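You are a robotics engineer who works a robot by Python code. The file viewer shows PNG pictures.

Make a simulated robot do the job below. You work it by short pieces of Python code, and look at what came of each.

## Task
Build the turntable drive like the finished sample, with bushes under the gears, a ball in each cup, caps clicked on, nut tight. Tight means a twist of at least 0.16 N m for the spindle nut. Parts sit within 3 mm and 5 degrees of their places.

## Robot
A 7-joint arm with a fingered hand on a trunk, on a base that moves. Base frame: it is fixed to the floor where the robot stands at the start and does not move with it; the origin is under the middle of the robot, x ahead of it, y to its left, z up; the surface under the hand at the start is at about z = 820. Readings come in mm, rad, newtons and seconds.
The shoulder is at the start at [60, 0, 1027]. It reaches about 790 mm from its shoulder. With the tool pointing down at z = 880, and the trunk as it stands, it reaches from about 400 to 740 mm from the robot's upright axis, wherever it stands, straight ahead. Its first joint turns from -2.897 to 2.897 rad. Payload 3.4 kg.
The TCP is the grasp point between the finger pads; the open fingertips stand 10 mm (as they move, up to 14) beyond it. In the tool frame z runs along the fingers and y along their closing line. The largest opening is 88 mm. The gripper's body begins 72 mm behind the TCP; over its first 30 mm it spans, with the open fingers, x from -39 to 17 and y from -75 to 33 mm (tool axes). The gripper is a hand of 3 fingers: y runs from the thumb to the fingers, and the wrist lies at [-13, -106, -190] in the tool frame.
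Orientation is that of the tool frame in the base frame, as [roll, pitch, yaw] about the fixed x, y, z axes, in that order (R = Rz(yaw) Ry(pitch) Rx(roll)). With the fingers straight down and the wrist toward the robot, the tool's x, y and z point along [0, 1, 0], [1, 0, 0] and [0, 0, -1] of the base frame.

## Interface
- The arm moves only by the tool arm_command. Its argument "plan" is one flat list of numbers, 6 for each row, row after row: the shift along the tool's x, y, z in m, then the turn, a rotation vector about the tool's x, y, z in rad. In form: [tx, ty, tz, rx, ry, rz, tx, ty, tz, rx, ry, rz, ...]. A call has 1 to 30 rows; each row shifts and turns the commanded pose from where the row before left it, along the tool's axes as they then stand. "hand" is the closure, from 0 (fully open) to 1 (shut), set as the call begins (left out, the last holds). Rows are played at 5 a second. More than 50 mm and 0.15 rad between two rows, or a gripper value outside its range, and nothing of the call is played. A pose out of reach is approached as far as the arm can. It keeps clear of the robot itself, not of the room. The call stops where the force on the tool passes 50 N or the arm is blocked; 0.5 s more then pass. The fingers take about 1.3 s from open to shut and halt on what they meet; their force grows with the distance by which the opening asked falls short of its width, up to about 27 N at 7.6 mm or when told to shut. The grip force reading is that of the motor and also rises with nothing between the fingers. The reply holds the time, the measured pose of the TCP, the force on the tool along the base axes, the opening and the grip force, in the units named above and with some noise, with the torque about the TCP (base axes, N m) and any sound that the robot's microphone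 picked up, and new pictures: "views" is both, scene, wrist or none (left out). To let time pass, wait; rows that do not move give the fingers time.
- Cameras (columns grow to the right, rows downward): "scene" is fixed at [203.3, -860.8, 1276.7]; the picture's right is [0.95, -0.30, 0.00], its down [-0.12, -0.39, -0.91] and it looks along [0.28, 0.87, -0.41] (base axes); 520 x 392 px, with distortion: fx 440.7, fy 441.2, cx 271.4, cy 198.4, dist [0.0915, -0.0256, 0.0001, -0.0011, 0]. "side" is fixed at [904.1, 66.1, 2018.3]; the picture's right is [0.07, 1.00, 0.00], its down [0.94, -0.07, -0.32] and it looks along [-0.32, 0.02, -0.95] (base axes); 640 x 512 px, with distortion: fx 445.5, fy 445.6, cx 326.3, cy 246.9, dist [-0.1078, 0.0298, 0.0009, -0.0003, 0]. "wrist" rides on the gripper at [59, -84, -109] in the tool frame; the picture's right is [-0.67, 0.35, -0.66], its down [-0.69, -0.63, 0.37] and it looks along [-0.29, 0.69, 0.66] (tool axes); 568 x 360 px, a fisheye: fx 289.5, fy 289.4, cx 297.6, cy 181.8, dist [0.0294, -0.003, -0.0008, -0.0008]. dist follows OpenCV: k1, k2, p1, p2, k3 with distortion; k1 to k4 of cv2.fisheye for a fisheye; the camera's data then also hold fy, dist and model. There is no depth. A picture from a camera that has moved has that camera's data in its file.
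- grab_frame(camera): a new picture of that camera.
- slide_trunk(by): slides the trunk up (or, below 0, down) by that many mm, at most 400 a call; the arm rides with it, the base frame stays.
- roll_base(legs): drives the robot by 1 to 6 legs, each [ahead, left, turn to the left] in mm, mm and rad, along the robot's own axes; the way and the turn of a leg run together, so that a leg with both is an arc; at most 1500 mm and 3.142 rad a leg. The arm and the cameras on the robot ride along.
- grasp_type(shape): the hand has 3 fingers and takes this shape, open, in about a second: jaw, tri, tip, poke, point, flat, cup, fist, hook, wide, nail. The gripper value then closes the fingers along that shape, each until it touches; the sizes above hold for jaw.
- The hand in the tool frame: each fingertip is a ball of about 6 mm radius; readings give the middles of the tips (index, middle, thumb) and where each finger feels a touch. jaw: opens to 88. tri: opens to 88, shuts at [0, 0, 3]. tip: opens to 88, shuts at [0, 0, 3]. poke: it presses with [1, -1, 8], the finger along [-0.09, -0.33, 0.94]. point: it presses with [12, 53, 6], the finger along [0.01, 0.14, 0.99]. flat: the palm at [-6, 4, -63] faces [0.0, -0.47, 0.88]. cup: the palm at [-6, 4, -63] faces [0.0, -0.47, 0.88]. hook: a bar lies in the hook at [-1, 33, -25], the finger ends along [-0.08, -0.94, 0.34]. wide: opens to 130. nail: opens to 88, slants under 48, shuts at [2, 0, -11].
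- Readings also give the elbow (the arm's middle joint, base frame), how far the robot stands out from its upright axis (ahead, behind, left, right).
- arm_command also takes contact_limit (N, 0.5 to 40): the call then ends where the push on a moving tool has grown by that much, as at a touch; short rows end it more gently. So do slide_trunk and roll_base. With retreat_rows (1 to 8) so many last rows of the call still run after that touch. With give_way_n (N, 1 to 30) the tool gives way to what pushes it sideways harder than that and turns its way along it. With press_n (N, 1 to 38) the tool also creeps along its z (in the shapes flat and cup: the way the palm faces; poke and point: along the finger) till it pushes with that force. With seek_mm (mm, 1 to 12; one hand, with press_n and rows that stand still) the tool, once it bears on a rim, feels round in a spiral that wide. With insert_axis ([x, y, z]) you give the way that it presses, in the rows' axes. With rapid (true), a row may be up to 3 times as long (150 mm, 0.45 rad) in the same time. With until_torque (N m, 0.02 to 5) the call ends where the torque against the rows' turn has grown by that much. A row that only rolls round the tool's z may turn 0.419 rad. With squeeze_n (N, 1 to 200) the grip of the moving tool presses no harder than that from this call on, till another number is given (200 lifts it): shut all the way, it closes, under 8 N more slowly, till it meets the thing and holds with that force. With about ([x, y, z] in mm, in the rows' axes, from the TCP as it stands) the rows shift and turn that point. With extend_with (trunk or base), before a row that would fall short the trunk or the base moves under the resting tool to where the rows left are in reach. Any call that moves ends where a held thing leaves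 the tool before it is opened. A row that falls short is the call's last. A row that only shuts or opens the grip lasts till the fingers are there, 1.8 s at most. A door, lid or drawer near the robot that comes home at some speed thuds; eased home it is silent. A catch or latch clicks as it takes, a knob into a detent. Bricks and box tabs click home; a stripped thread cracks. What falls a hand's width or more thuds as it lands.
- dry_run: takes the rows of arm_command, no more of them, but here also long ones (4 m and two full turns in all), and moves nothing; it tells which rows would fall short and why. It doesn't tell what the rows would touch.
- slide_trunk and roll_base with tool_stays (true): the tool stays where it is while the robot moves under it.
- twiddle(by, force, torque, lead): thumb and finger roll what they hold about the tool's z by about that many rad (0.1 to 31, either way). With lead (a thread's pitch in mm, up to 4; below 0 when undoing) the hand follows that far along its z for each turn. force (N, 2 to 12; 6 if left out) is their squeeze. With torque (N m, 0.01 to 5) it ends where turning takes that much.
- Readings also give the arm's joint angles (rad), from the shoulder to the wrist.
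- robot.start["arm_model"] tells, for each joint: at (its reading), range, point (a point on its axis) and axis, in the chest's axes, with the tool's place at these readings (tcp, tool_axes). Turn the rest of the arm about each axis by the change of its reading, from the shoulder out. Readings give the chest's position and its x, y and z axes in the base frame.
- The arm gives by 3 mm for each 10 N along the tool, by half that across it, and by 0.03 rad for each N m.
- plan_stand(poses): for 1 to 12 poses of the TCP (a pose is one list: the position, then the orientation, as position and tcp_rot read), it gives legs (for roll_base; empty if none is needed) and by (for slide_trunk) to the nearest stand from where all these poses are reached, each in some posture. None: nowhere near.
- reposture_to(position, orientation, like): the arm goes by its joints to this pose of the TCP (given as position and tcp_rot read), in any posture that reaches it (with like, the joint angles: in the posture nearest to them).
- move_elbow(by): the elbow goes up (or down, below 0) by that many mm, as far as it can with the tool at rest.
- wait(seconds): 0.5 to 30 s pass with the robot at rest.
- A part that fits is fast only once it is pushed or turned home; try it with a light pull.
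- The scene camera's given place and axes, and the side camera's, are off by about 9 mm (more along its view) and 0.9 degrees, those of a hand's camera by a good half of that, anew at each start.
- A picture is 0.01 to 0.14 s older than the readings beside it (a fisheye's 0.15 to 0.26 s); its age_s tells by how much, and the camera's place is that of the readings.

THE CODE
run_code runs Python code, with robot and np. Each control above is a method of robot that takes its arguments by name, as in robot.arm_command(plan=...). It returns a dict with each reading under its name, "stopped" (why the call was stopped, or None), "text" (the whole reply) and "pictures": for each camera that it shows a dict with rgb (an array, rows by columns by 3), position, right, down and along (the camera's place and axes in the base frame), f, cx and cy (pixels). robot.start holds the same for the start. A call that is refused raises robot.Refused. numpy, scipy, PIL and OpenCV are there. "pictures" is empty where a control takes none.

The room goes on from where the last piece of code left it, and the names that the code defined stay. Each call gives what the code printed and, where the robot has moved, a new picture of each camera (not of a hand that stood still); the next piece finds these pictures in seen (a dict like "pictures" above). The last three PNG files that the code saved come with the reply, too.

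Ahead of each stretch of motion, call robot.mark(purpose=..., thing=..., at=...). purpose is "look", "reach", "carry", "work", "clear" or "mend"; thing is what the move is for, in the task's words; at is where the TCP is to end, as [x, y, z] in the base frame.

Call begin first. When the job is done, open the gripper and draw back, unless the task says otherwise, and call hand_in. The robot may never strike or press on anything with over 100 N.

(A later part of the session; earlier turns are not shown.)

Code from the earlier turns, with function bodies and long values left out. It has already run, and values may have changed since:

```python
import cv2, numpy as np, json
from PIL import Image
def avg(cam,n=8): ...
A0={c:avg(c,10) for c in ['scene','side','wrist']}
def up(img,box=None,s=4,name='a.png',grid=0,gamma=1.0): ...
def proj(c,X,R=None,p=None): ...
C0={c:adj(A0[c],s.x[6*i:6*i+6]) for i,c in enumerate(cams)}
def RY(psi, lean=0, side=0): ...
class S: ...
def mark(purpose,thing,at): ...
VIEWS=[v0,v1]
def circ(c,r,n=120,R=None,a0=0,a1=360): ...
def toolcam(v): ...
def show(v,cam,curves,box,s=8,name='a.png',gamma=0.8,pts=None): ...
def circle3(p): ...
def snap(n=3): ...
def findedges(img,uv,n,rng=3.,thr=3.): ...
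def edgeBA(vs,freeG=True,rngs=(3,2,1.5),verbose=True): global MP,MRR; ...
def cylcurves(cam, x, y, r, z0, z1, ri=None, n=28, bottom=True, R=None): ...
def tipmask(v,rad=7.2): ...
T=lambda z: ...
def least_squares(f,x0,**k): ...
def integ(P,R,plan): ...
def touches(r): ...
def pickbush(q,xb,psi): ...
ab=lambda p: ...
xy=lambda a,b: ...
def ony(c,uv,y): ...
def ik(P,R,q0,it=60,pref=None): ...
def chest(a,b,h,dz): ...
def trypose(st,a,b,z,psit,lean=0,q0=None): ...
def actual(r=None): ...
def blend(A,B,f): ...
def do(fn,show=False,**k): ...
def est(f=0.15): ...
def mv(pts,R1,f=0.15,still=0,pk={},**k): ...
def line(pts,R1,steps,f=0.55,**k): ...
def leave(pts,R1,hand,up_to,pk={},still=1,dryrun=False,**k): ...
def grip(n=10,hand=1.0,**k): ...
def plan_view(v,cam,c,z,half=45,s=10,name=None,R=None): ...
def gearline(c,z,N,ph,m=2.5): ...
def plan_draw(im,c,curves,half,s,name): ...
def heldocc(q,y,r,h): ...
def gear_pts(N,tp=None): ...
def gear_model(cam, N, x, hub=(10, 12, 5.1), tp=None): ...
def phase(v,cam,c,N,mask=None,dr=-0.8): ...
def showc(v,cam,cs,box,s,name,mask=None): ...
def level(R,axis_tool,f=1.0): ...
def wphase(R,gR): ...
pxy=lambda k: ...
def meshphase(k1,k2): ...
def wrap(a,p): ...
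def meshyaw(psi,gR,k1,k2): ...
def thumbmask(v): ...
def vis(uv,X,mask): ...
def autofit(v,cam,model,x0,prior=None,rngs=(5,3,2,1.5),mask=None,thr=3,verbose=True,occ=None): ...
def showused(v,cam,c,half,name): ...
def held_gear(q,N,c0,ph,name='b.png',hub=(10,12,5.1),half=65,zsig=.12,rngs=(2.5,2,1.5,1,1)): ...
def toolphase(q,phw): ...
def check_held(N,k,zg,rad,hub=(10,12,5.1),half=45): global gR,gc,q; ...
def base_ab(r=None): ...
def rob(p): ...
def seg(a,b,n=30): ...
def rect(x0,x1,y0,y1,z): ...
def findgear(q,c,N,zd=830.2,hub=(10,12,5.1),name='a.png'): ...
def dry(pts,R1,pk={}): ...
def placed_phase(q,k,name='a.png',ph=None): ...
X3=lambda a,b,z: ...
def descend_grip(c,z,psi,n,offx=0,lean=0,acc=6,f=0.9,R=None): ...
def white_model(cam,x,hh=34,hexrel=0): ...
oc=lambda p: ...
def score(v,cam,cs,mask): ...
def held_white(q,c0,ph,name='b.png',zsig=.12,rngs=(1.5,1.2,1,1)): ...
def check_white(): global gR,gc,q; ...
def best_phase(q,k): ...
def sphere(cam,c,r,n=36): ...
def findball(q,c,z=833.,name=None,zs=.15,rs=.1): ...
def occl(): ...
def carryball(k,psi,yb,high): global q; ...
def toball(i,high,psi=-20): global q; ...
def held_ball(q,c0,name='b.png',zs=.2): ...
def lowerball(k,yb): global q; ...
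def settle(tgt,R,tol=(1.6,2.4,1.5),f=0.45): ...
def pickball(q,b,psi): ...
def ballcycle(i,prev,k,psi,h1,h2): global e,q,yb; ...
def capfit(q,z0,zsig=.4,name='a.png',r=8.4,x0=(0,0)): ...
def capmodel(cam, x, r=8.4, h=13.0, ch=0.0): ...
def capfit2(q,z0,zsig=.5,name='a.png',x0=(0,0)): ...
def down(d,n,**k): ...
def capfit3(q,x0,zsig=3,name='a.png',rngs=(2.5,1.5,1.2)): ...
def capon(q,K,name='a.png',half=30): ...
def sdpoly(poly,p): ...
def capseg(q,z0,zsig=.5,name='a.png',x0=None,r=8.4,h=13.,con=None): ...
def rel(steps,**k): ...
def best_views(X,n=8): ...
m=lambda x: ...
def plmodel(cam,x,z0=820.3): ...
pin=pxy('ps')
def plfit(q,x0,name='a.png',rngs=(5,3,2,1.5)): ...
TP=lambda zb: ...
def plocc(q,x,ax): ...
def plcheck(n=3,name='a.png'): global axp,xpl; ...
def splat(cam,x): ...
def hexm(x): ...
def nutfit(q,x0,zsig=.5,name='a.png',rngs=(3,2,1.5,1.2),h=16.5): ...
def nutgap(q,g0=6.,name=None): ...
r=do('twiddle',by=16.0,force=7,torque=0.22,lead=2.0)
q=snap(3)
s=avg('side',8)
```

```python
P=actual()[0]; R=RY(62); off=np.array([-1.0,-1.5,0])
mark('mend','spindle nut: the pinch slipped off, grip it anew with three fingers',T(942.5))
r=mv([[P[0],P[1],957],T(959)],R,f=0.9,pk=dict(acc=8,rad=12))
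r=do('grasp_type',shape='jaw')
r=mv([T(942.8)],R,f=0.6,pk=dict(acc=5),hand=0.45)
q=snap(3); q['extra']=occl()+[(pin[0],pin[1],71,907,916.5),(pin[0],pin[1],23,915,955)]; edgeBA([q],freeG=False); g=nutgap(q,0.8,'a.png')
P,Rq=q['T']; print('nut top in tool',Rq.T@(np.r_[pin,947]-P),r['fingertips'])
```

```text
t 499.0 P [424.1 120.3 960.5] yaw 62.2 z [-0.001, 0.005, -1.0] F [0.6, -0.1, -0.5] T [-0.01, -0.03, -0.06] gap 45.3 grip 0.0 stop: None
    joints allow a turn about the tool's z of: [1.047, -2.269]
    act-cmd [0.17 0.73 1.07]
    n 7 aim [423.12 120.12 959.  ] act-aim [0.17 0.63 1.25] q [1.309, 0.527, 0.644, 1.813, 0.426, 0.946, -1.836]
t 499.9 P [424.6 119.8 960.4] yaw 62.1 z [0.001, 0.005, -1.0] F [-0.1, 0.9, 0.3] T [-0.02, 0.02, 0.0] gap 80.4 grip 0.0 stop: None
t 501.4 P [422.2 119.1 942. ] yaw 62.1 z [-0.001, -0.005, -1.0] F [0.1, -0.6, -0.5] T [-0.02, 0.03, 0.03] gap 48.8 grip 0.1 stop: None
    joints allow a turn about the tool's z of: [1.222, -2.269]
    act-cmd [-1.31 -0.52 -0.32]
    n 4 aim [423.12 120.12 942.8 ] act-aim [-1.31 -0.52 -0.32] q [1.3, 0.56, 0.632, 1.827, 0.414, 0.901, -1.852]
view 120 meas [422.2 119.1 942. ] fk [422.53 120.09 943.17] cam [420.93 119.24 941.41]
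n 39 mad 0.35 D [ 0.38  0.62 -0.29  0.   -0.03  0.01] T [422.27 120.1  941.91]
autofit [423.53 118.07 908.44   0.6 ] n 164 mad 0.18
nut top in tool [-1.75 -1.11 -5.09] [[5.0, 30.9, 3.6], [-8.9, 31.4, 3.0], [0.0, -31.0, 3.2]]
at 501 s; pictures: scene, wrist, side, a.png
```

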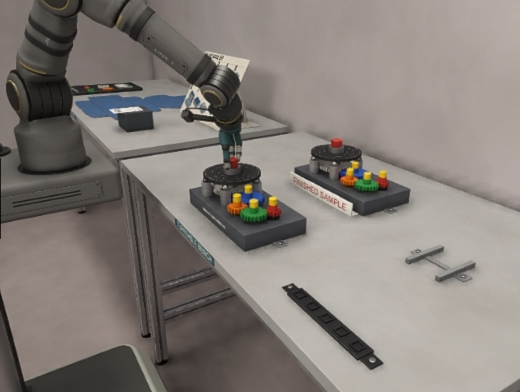

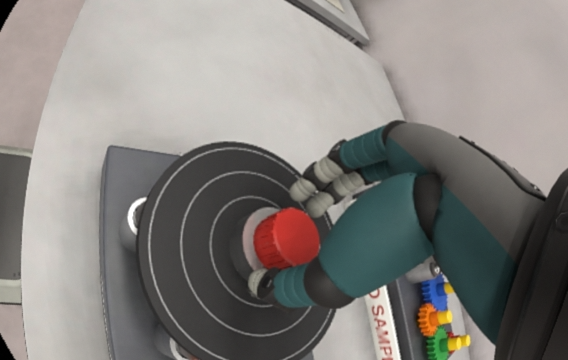

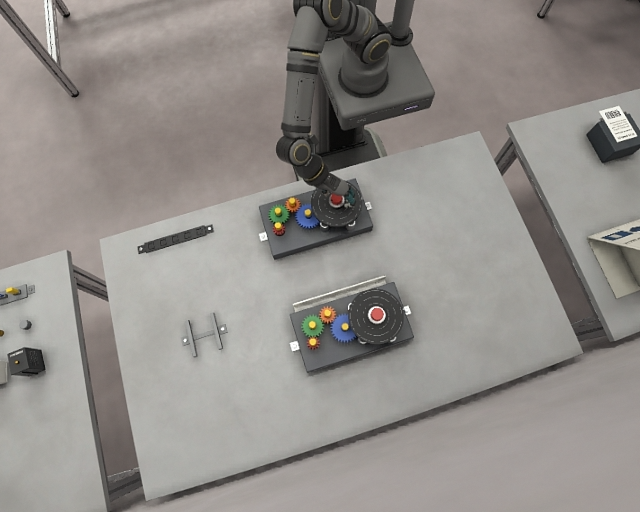

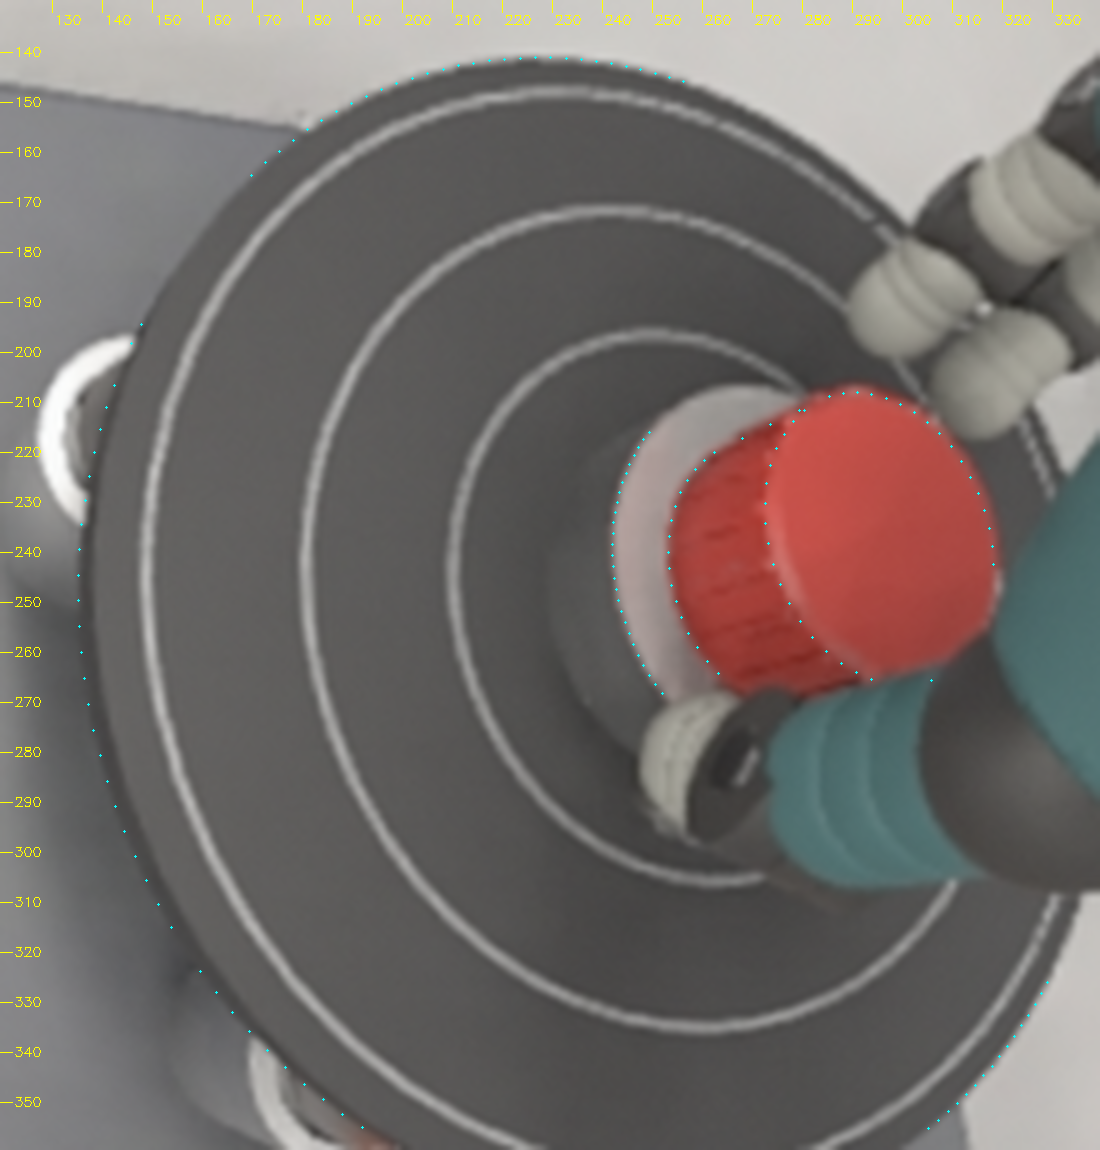

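```python
mark('work','tighten the spindle nut',T(942))
r=do('arm_command',plan=[-0.0008,0,0,0,0,0]+[0.]*6*5,hand=1.0,squeeze_n=18)
if r['grip_force']<14: r=do('arm_command',plan=[0.]*6*3)
print(r['fingertips'],r['touch'],circle3(touches(r)))
r=do('arm_command',plan=[0,0,0,0,0,0.06]*8,about=[-1.0,-1.3,0.],until_torque=0.2)
print(r['fingertips'],r['touch'],r.get('heard'))
q=snap(2); up(q['f32'],(215,175,345,305),7,'a.png',10,0.7)
```

```text
t 503.6 P [423.5 119.8 941.2] yaw 62.1 z [-0.003, -0.004, -1.0] F [0.1, -0.2, 0.6] T [-0.01, 0.02, -0.02] gap 20.5 grip 18.3 stop: None
    mean force: [-0.49, 0.47, -0.11] | touch: [[5.4, 13.1, 3.4], [-7.7, 12.8, 1.2], [-0.3, -15.9, 2.4]] | joints allow a turn about the tool's z of: [1.222, -2.269]
    act-cmd [-0.35 -0.31 -1.29]
[[5.9, 16.3, 2.7], [-9.4, 15.9, 3.4], [-0.7, -19.6, 2.2]] [[5.4, 13.1, 3.4], [-7.7, 12.8, 1.2], [-0.3, -15.9, 2.4]] (array([-0.84, -0.73]), np.float64(15.175136388494181))
t 505.8 P [423.3 120.3 940.9] yaw 44.9 z [-0.002, -0.003, -1.0] F [0.9, -0.4, -1.3] T [0.03, -0.03, 0.21] gap 19.2 grip 18.3 stop: stopped in row 6: the torque grew by the amount asked; the commanded pose is now the measured one
    touch: [[5.3, 12.0, 2.8], [-6.6, 13.9, 2.7], [-1.8, -15.6, 1.2]] | joints allow a turn about the tool's z of: [0.873, -2.618] | stopped in row 6: the torque grew by the amount asked; the commanded pose is now the measured one
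    cmd reset; act-cmd [-0.75  0.59 -1.5 ]
[[7.5, 15.5, 3.7], [-9.9, 14.8, 3.0], [-2.5, -18.7, 2.2]] [[5.3, 12.0, 2.8], [-6.6, 13.9, 2.7], [-1.8, -15.6, 1.2]] None
view 121 meas [423.3 120.3 940.9] fk [423.45 120.12 941.42] cam [423.03 119.03 939.8 ]
at 506 s; pictures: scene, wrist, side, a.png
```

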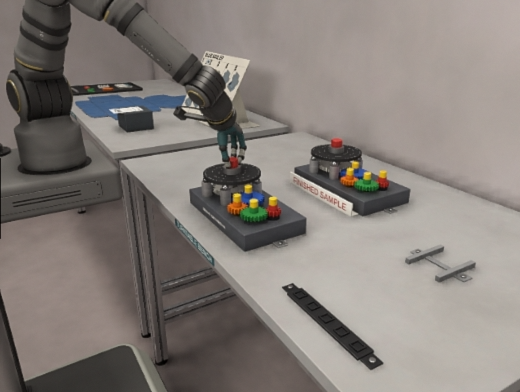

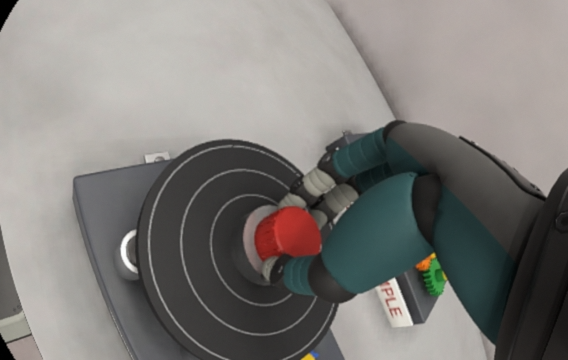

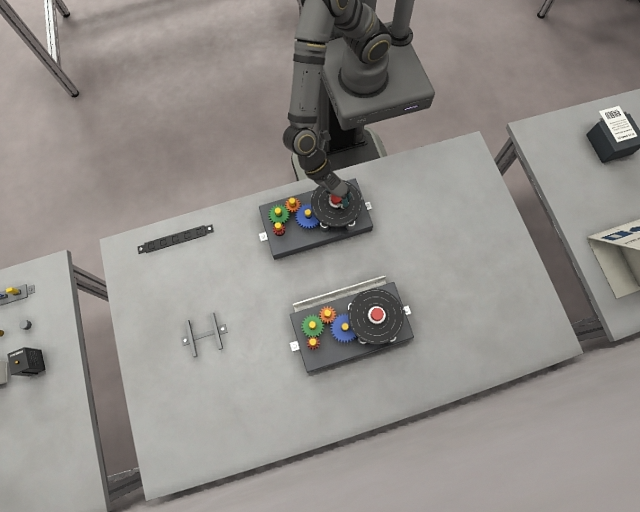

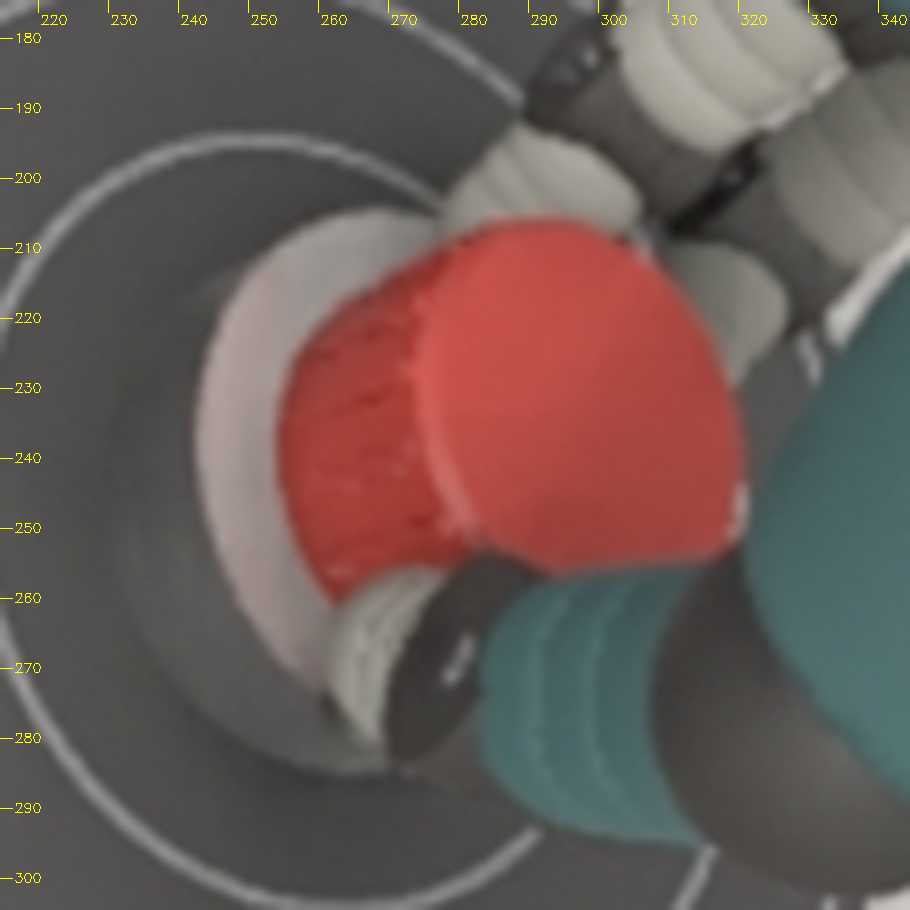

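```python
Ts=[]
for i in range(3):
    r=do('wait',seconds=0.5); Ts.append(r['torque'][2])
print(Ts,np.mean(Ts),r['fingertips'])
free=[p[1]['torque'][2] for p in S.plans[-60:] if p[1]['grip_force']<1]; print('no-load bias',np.mean(free),np.std(free),len(free))
```

```text
t 506.4 P [423.  119.5 940.6] yaw 45.1 z [-0.003, 0.001, -1.0] F [0.3, 0.7, 1.5] T [0.08, -0.07, 0.22] gap 19.3 grip 17.9 stop: None
    mean force: [-0.21, 1.17, 0.34] | touch: [[3.3, 12.8, 2.6], [-8.2, 13.3, 3.3], [0.2, -16.0, 0.7]]
t 506.9 P [423.  119.4 940.6] yaw 45.1 z [-0.003, 0.001, -1.0] F [-0.5, 2.3, -0.7] T [0.06, -0.07, 0.24] gap 19.3 grip 18.2 stop: None
    mean force: [-0.32, 2.13, -0.26] | touch: [[2.9, 13.0, 2.7], [-7.9, 12.9, 2.4], [0.6, -16.4, 0.4]]
t 507.4 P [423.  119.4 940.6] yaw 45.1 z [-0.003, 0.001, -1.0] F [-0.1, 2.0, 0.4] T [0.07, -0.1, 0.22] gap 19.3 grip 18.4 stop: None
    mean force: [-0.27, 1.94, -0.21] | touch: [[2.4, 13.4, 3.3], [-8.1, 12.4, 2.6], [-0.5, -15.9, 0.0]]
[0.22, 0.24, 0.22] 0.22666666666666666 [[5.2, 15.3, 2.9], [-9.9, 14.8, 3.0], [-0.2, -19.2, 1.7]]
no-load bias 0.007000000000000001 0.02431049156228644 20
at 507 s; pictures: scene, wrist, side
```

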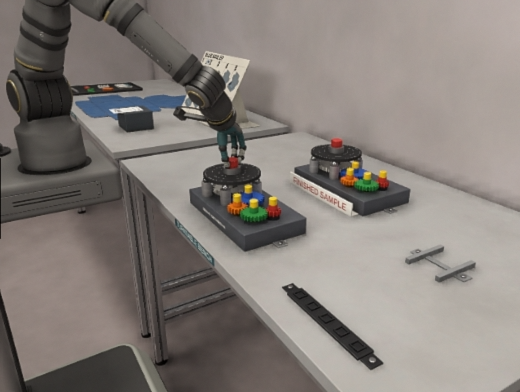

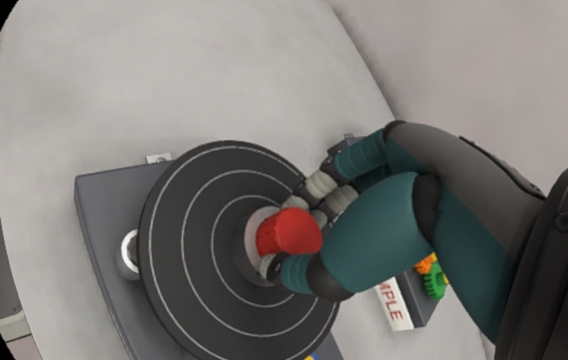

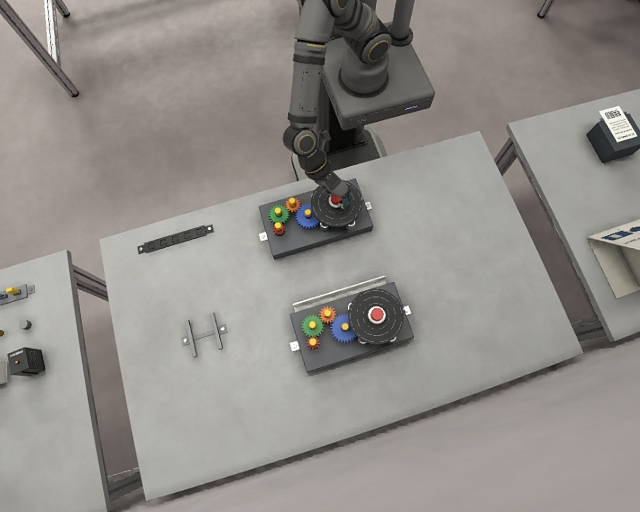

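```python
P=actual()[0]; Rb=RY(35); end=[385,95,1050]
rr=dry([[P[0],P[1],1000],end],Rb,pk=dict(acc=10,rad=40,rot=(.3,1)))
if 'every row' in rr['text']:
    mark('clear','spindle nut',end)
    r=do('arm_command',plan=[0.]*6,hand=0.4); print(r.get('heard'))
    r=mv([[P[0],P[1],1000],end],Rb,f=0.6,pk=dict(acc=10,rad=40,rot=(.3,1)),hand=0.0); print(r.get('heard'))
    q=snap(4); up(q['f32'],None,2,'a.png')
    s=avg('scene',10); up(s['f32'],(185,130,415,255),6,'c.png',10,0.7)
    s2=avg('side',10); up(s2['f32'],(250,170,420,380),6,'b.png',10,0.7)
```

```text
7 every row is in reach
t 508.8 P [422.6 118.4 941.3] yaw 44.6 z [-0.003, -0.003, -1.0] F [0.1, 0.0, 0.1] T [0.02, -0.02, -0.01] gap 52.4 grip 0.1 stop: None
    mean force: [0.06, 0.71, -0.69] | joints allow a turn about the tool's z of: [0.873, -2.618]
    act-cmd [-0.25 -0.84  0.66]
None
t 510.8 P [ 385.7   97.2 1050.1] yaw 34.6 z [-0.002, -0.006, -1.0] F [1.1, 0.0, -0.6] T [0.0, 0.01, 0.01] gap 81.3 grip 0.0 stop: None
    joints allow a turn about the tool's z of: [3.665, -2.443]
    act-cmd [-0.22  1.63  0.98]
    n 7 aim [ 385.   95. 1050.] act-aim [-0.01  1.76  0.52] q [1.47, 0.049, 0.602, 2.021, 0.714, 0.974, -1.616]
None
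view 122 meas [ 385.7   97.2 1050.1] fk [ 385.39   96.33 1051.14] cam [ 384.44   95.24 1049.8 ]
at 515 s; pictures: scene, wrist, side, a.png, c.png, b.png
```

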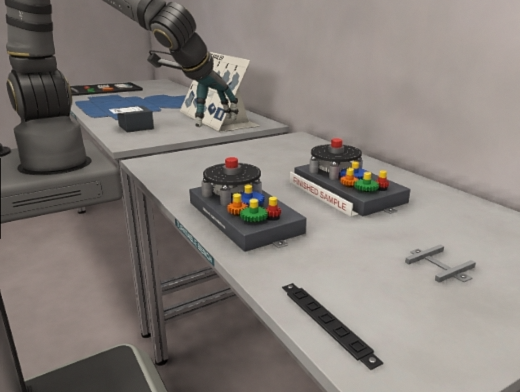

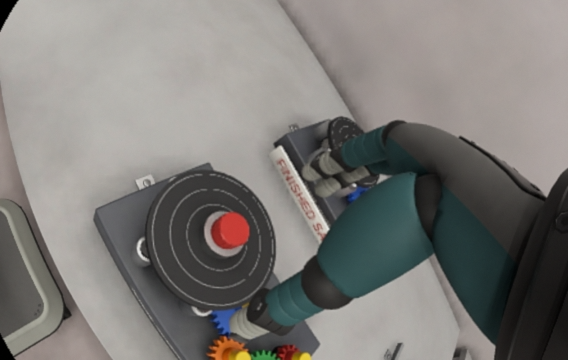

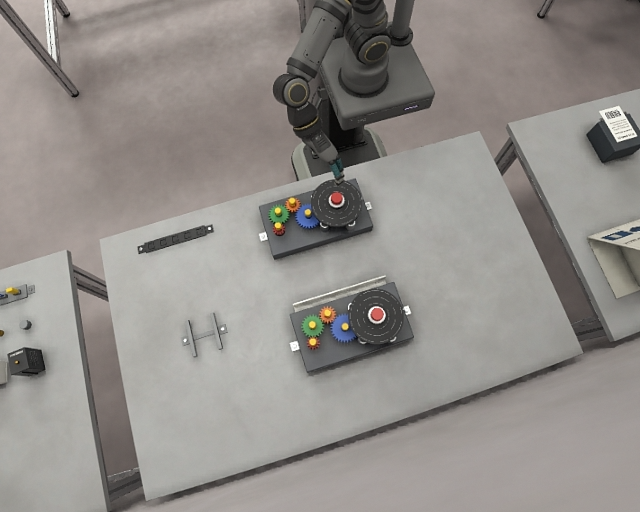

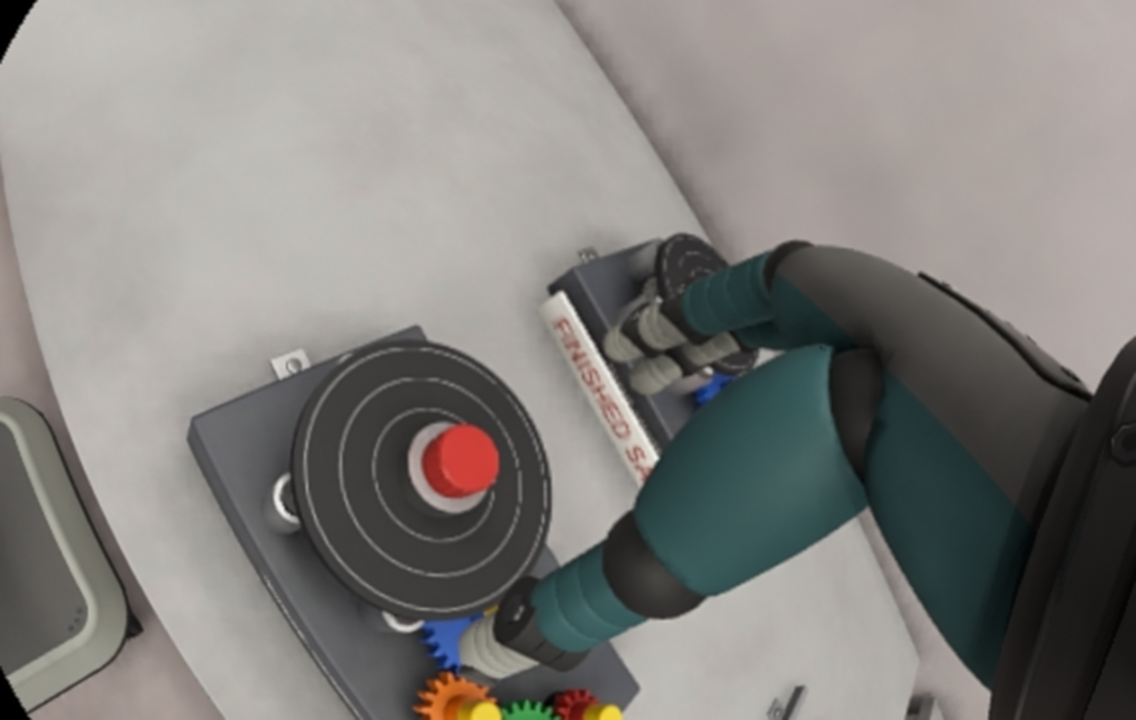

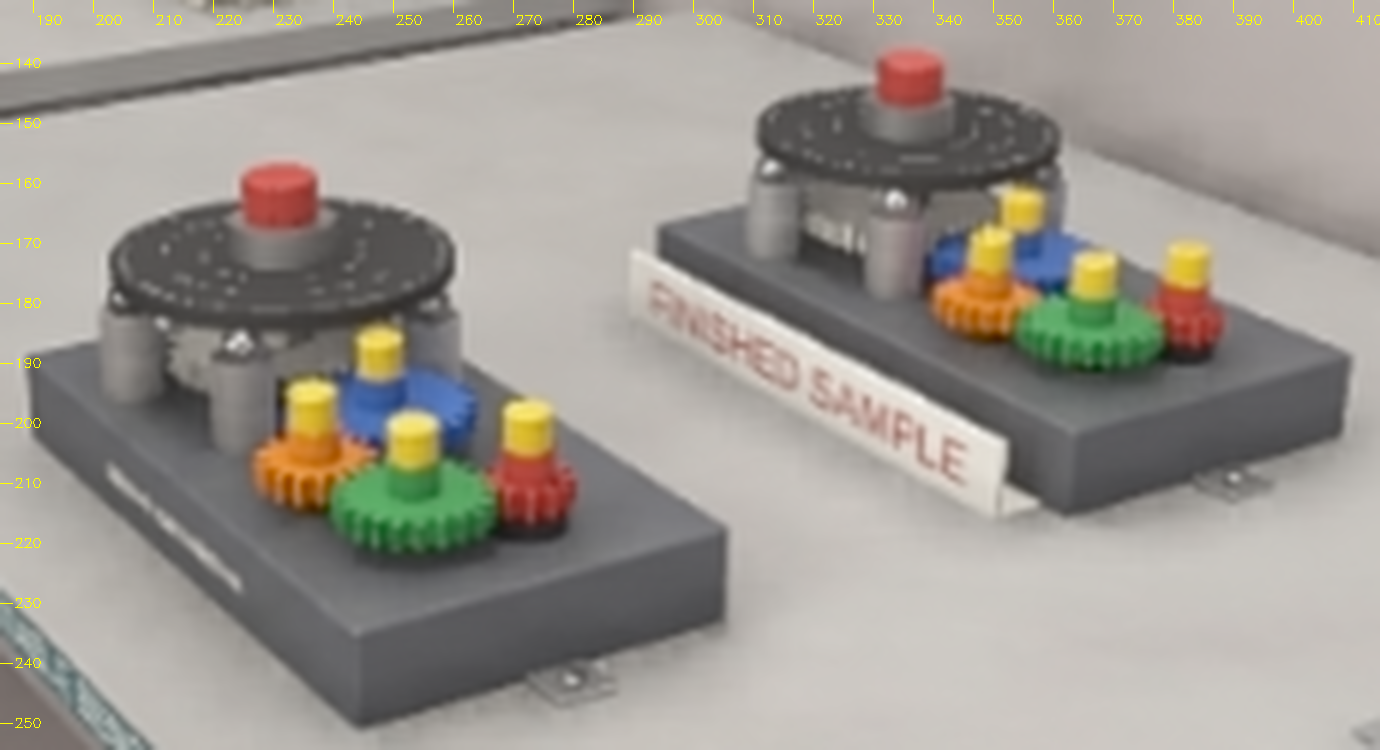

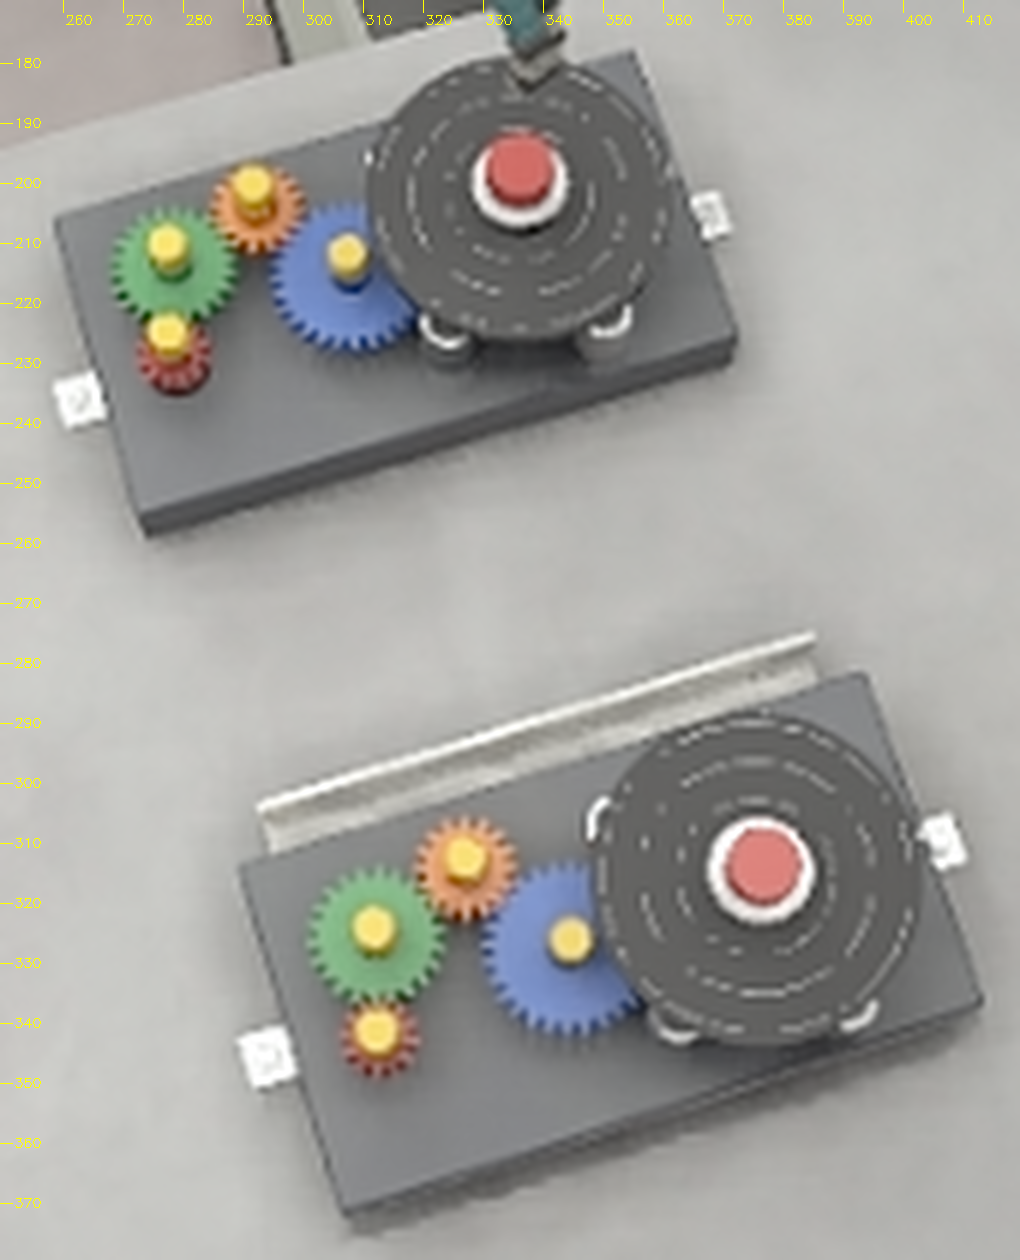

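```python
print([(p[1]['t'],p[1]['heard']) for p in S.plans if p[1].get('heard')])
cam=C0['scene']
im=s['f32']; Y=np.clip(np.minimum(im[...,0],im[...,1]*1.1)-im[...,2],0,None)
for k in ('pb','po','pg','pr'):
    p=pxy(k); cp=np.array(cam['position']); a0=np.degrees(np.arctan2(cp[1]-p[1],cp[0]-p[0]))
    m=lambda x:[circ([p[0]+x[1],p[1],x[0]],8.4,14,a0=a0+115,a1=a0+245),circ([p[0]+x[1],p[1],x[0]-13],8.4,14,a0=a0-65,a1=a0+65)]+cylcurves(cam,p[0]+x[1],p[1],8.4,x[0]-13,x[0])[2:]
    uv=[proj(cam,c) for c in m([905.5,0])]
    x=np.array([905.5,0.])
    for rng in (1.5,1.0,0.8):
        cs=m(x); uvs=[proj(cam,c) for c in cs]; t=np.concatenate([np.gradient(u,axis=0) for u in uvs]); u=np.concatenate(uvs); t/=np.linalg.norm(t,axis=1)[:,None]; n=np.stack([-t[:,1],t[:,0]],1)
        e,ok,bb=findedges(im,u,n,rng,3)
        x=least_squares(lambda x:((proj(cam,np.concatenate(m(x)))-e)*n).sum(1)[ok],x,loss='soft_l1',f_scale=.2).x
    print(k,x)
for nm,cur in (('scene',s),('side',s2)):
    a=A0[nm]['f32'] if 'f32' in A0[nm] else A0[nm]['rgb'].astype(float); d=np.abs(a-cur['f32']).max(2)
    Image.fromarray(cv2.resize(np.clip(np.hstack([a,cur['f32'],np.repeat((d*3)[...,None],3,2)]),0,255).astype(np.uint8),None,fx=1,fy=1)).save(nm+'_cmp.png')
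```

```text
[(258.0, 'snap'), (292.1, 'snap'), (312.0, 'snap'), (334.1, 'snap'), (335.3, 'pop'), (343.6, 'snap')]
pb [905.96  -0.05]
po [905.75  -0.43]
pg [906.31  -0.41]
pr [905.5   -0.73]
at 515 s; pictures: scene_cmp.png, side_cmp.png
```

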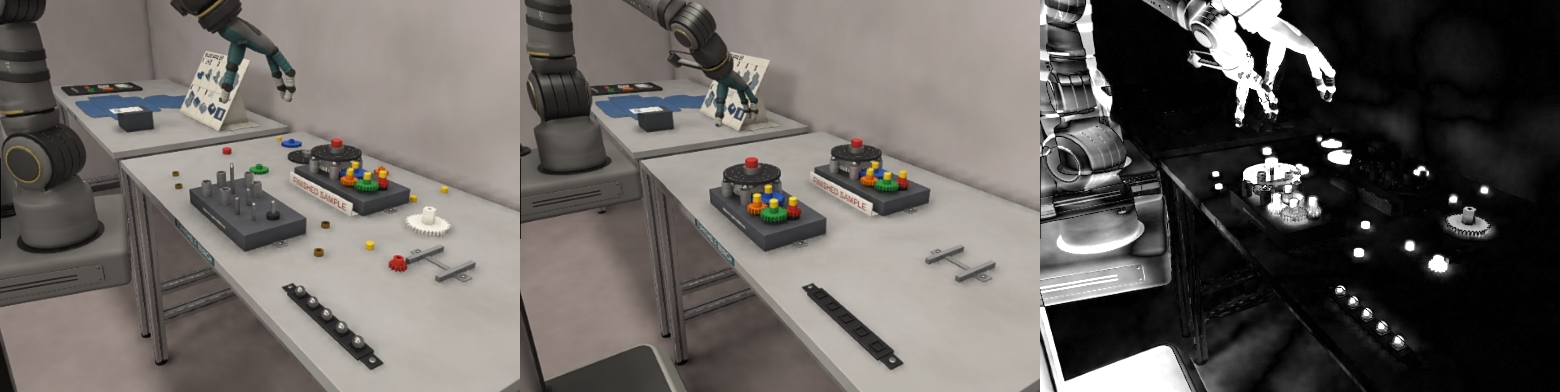

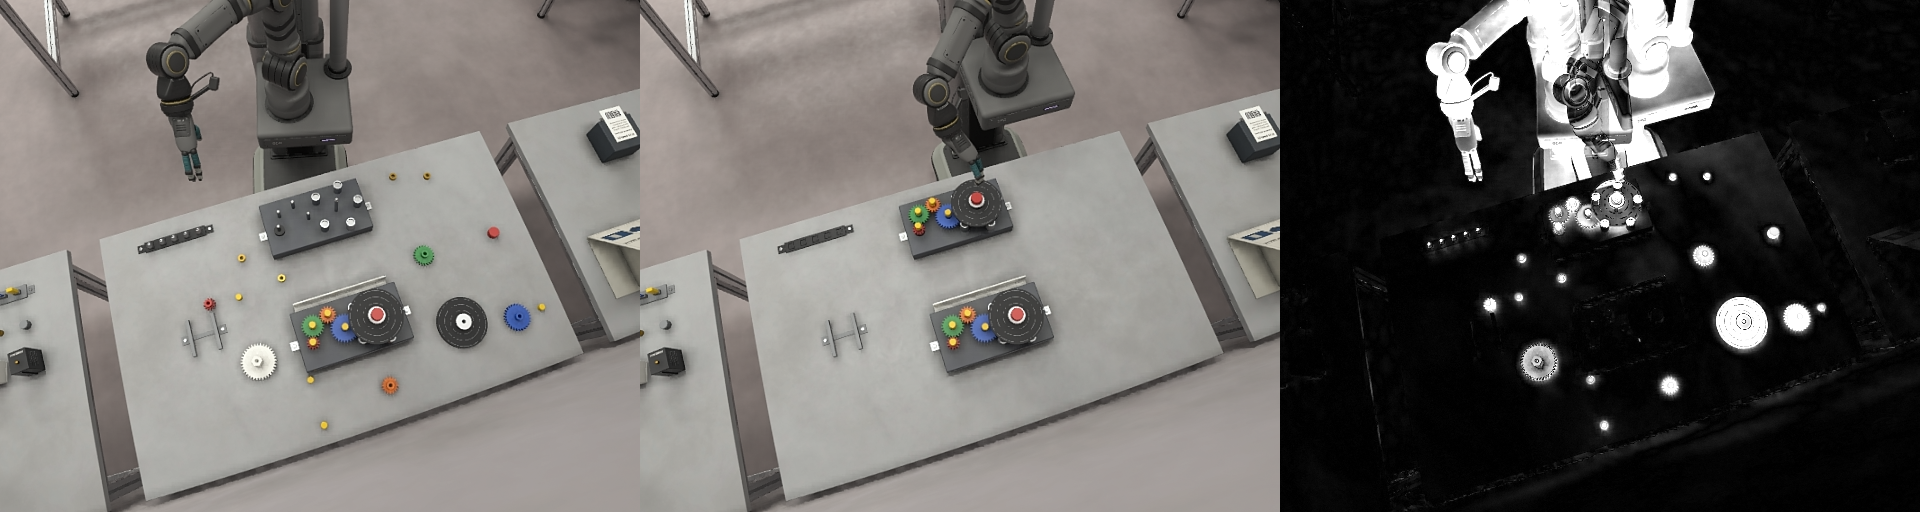

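Request:
hand_in()

```text
Handed in.
```

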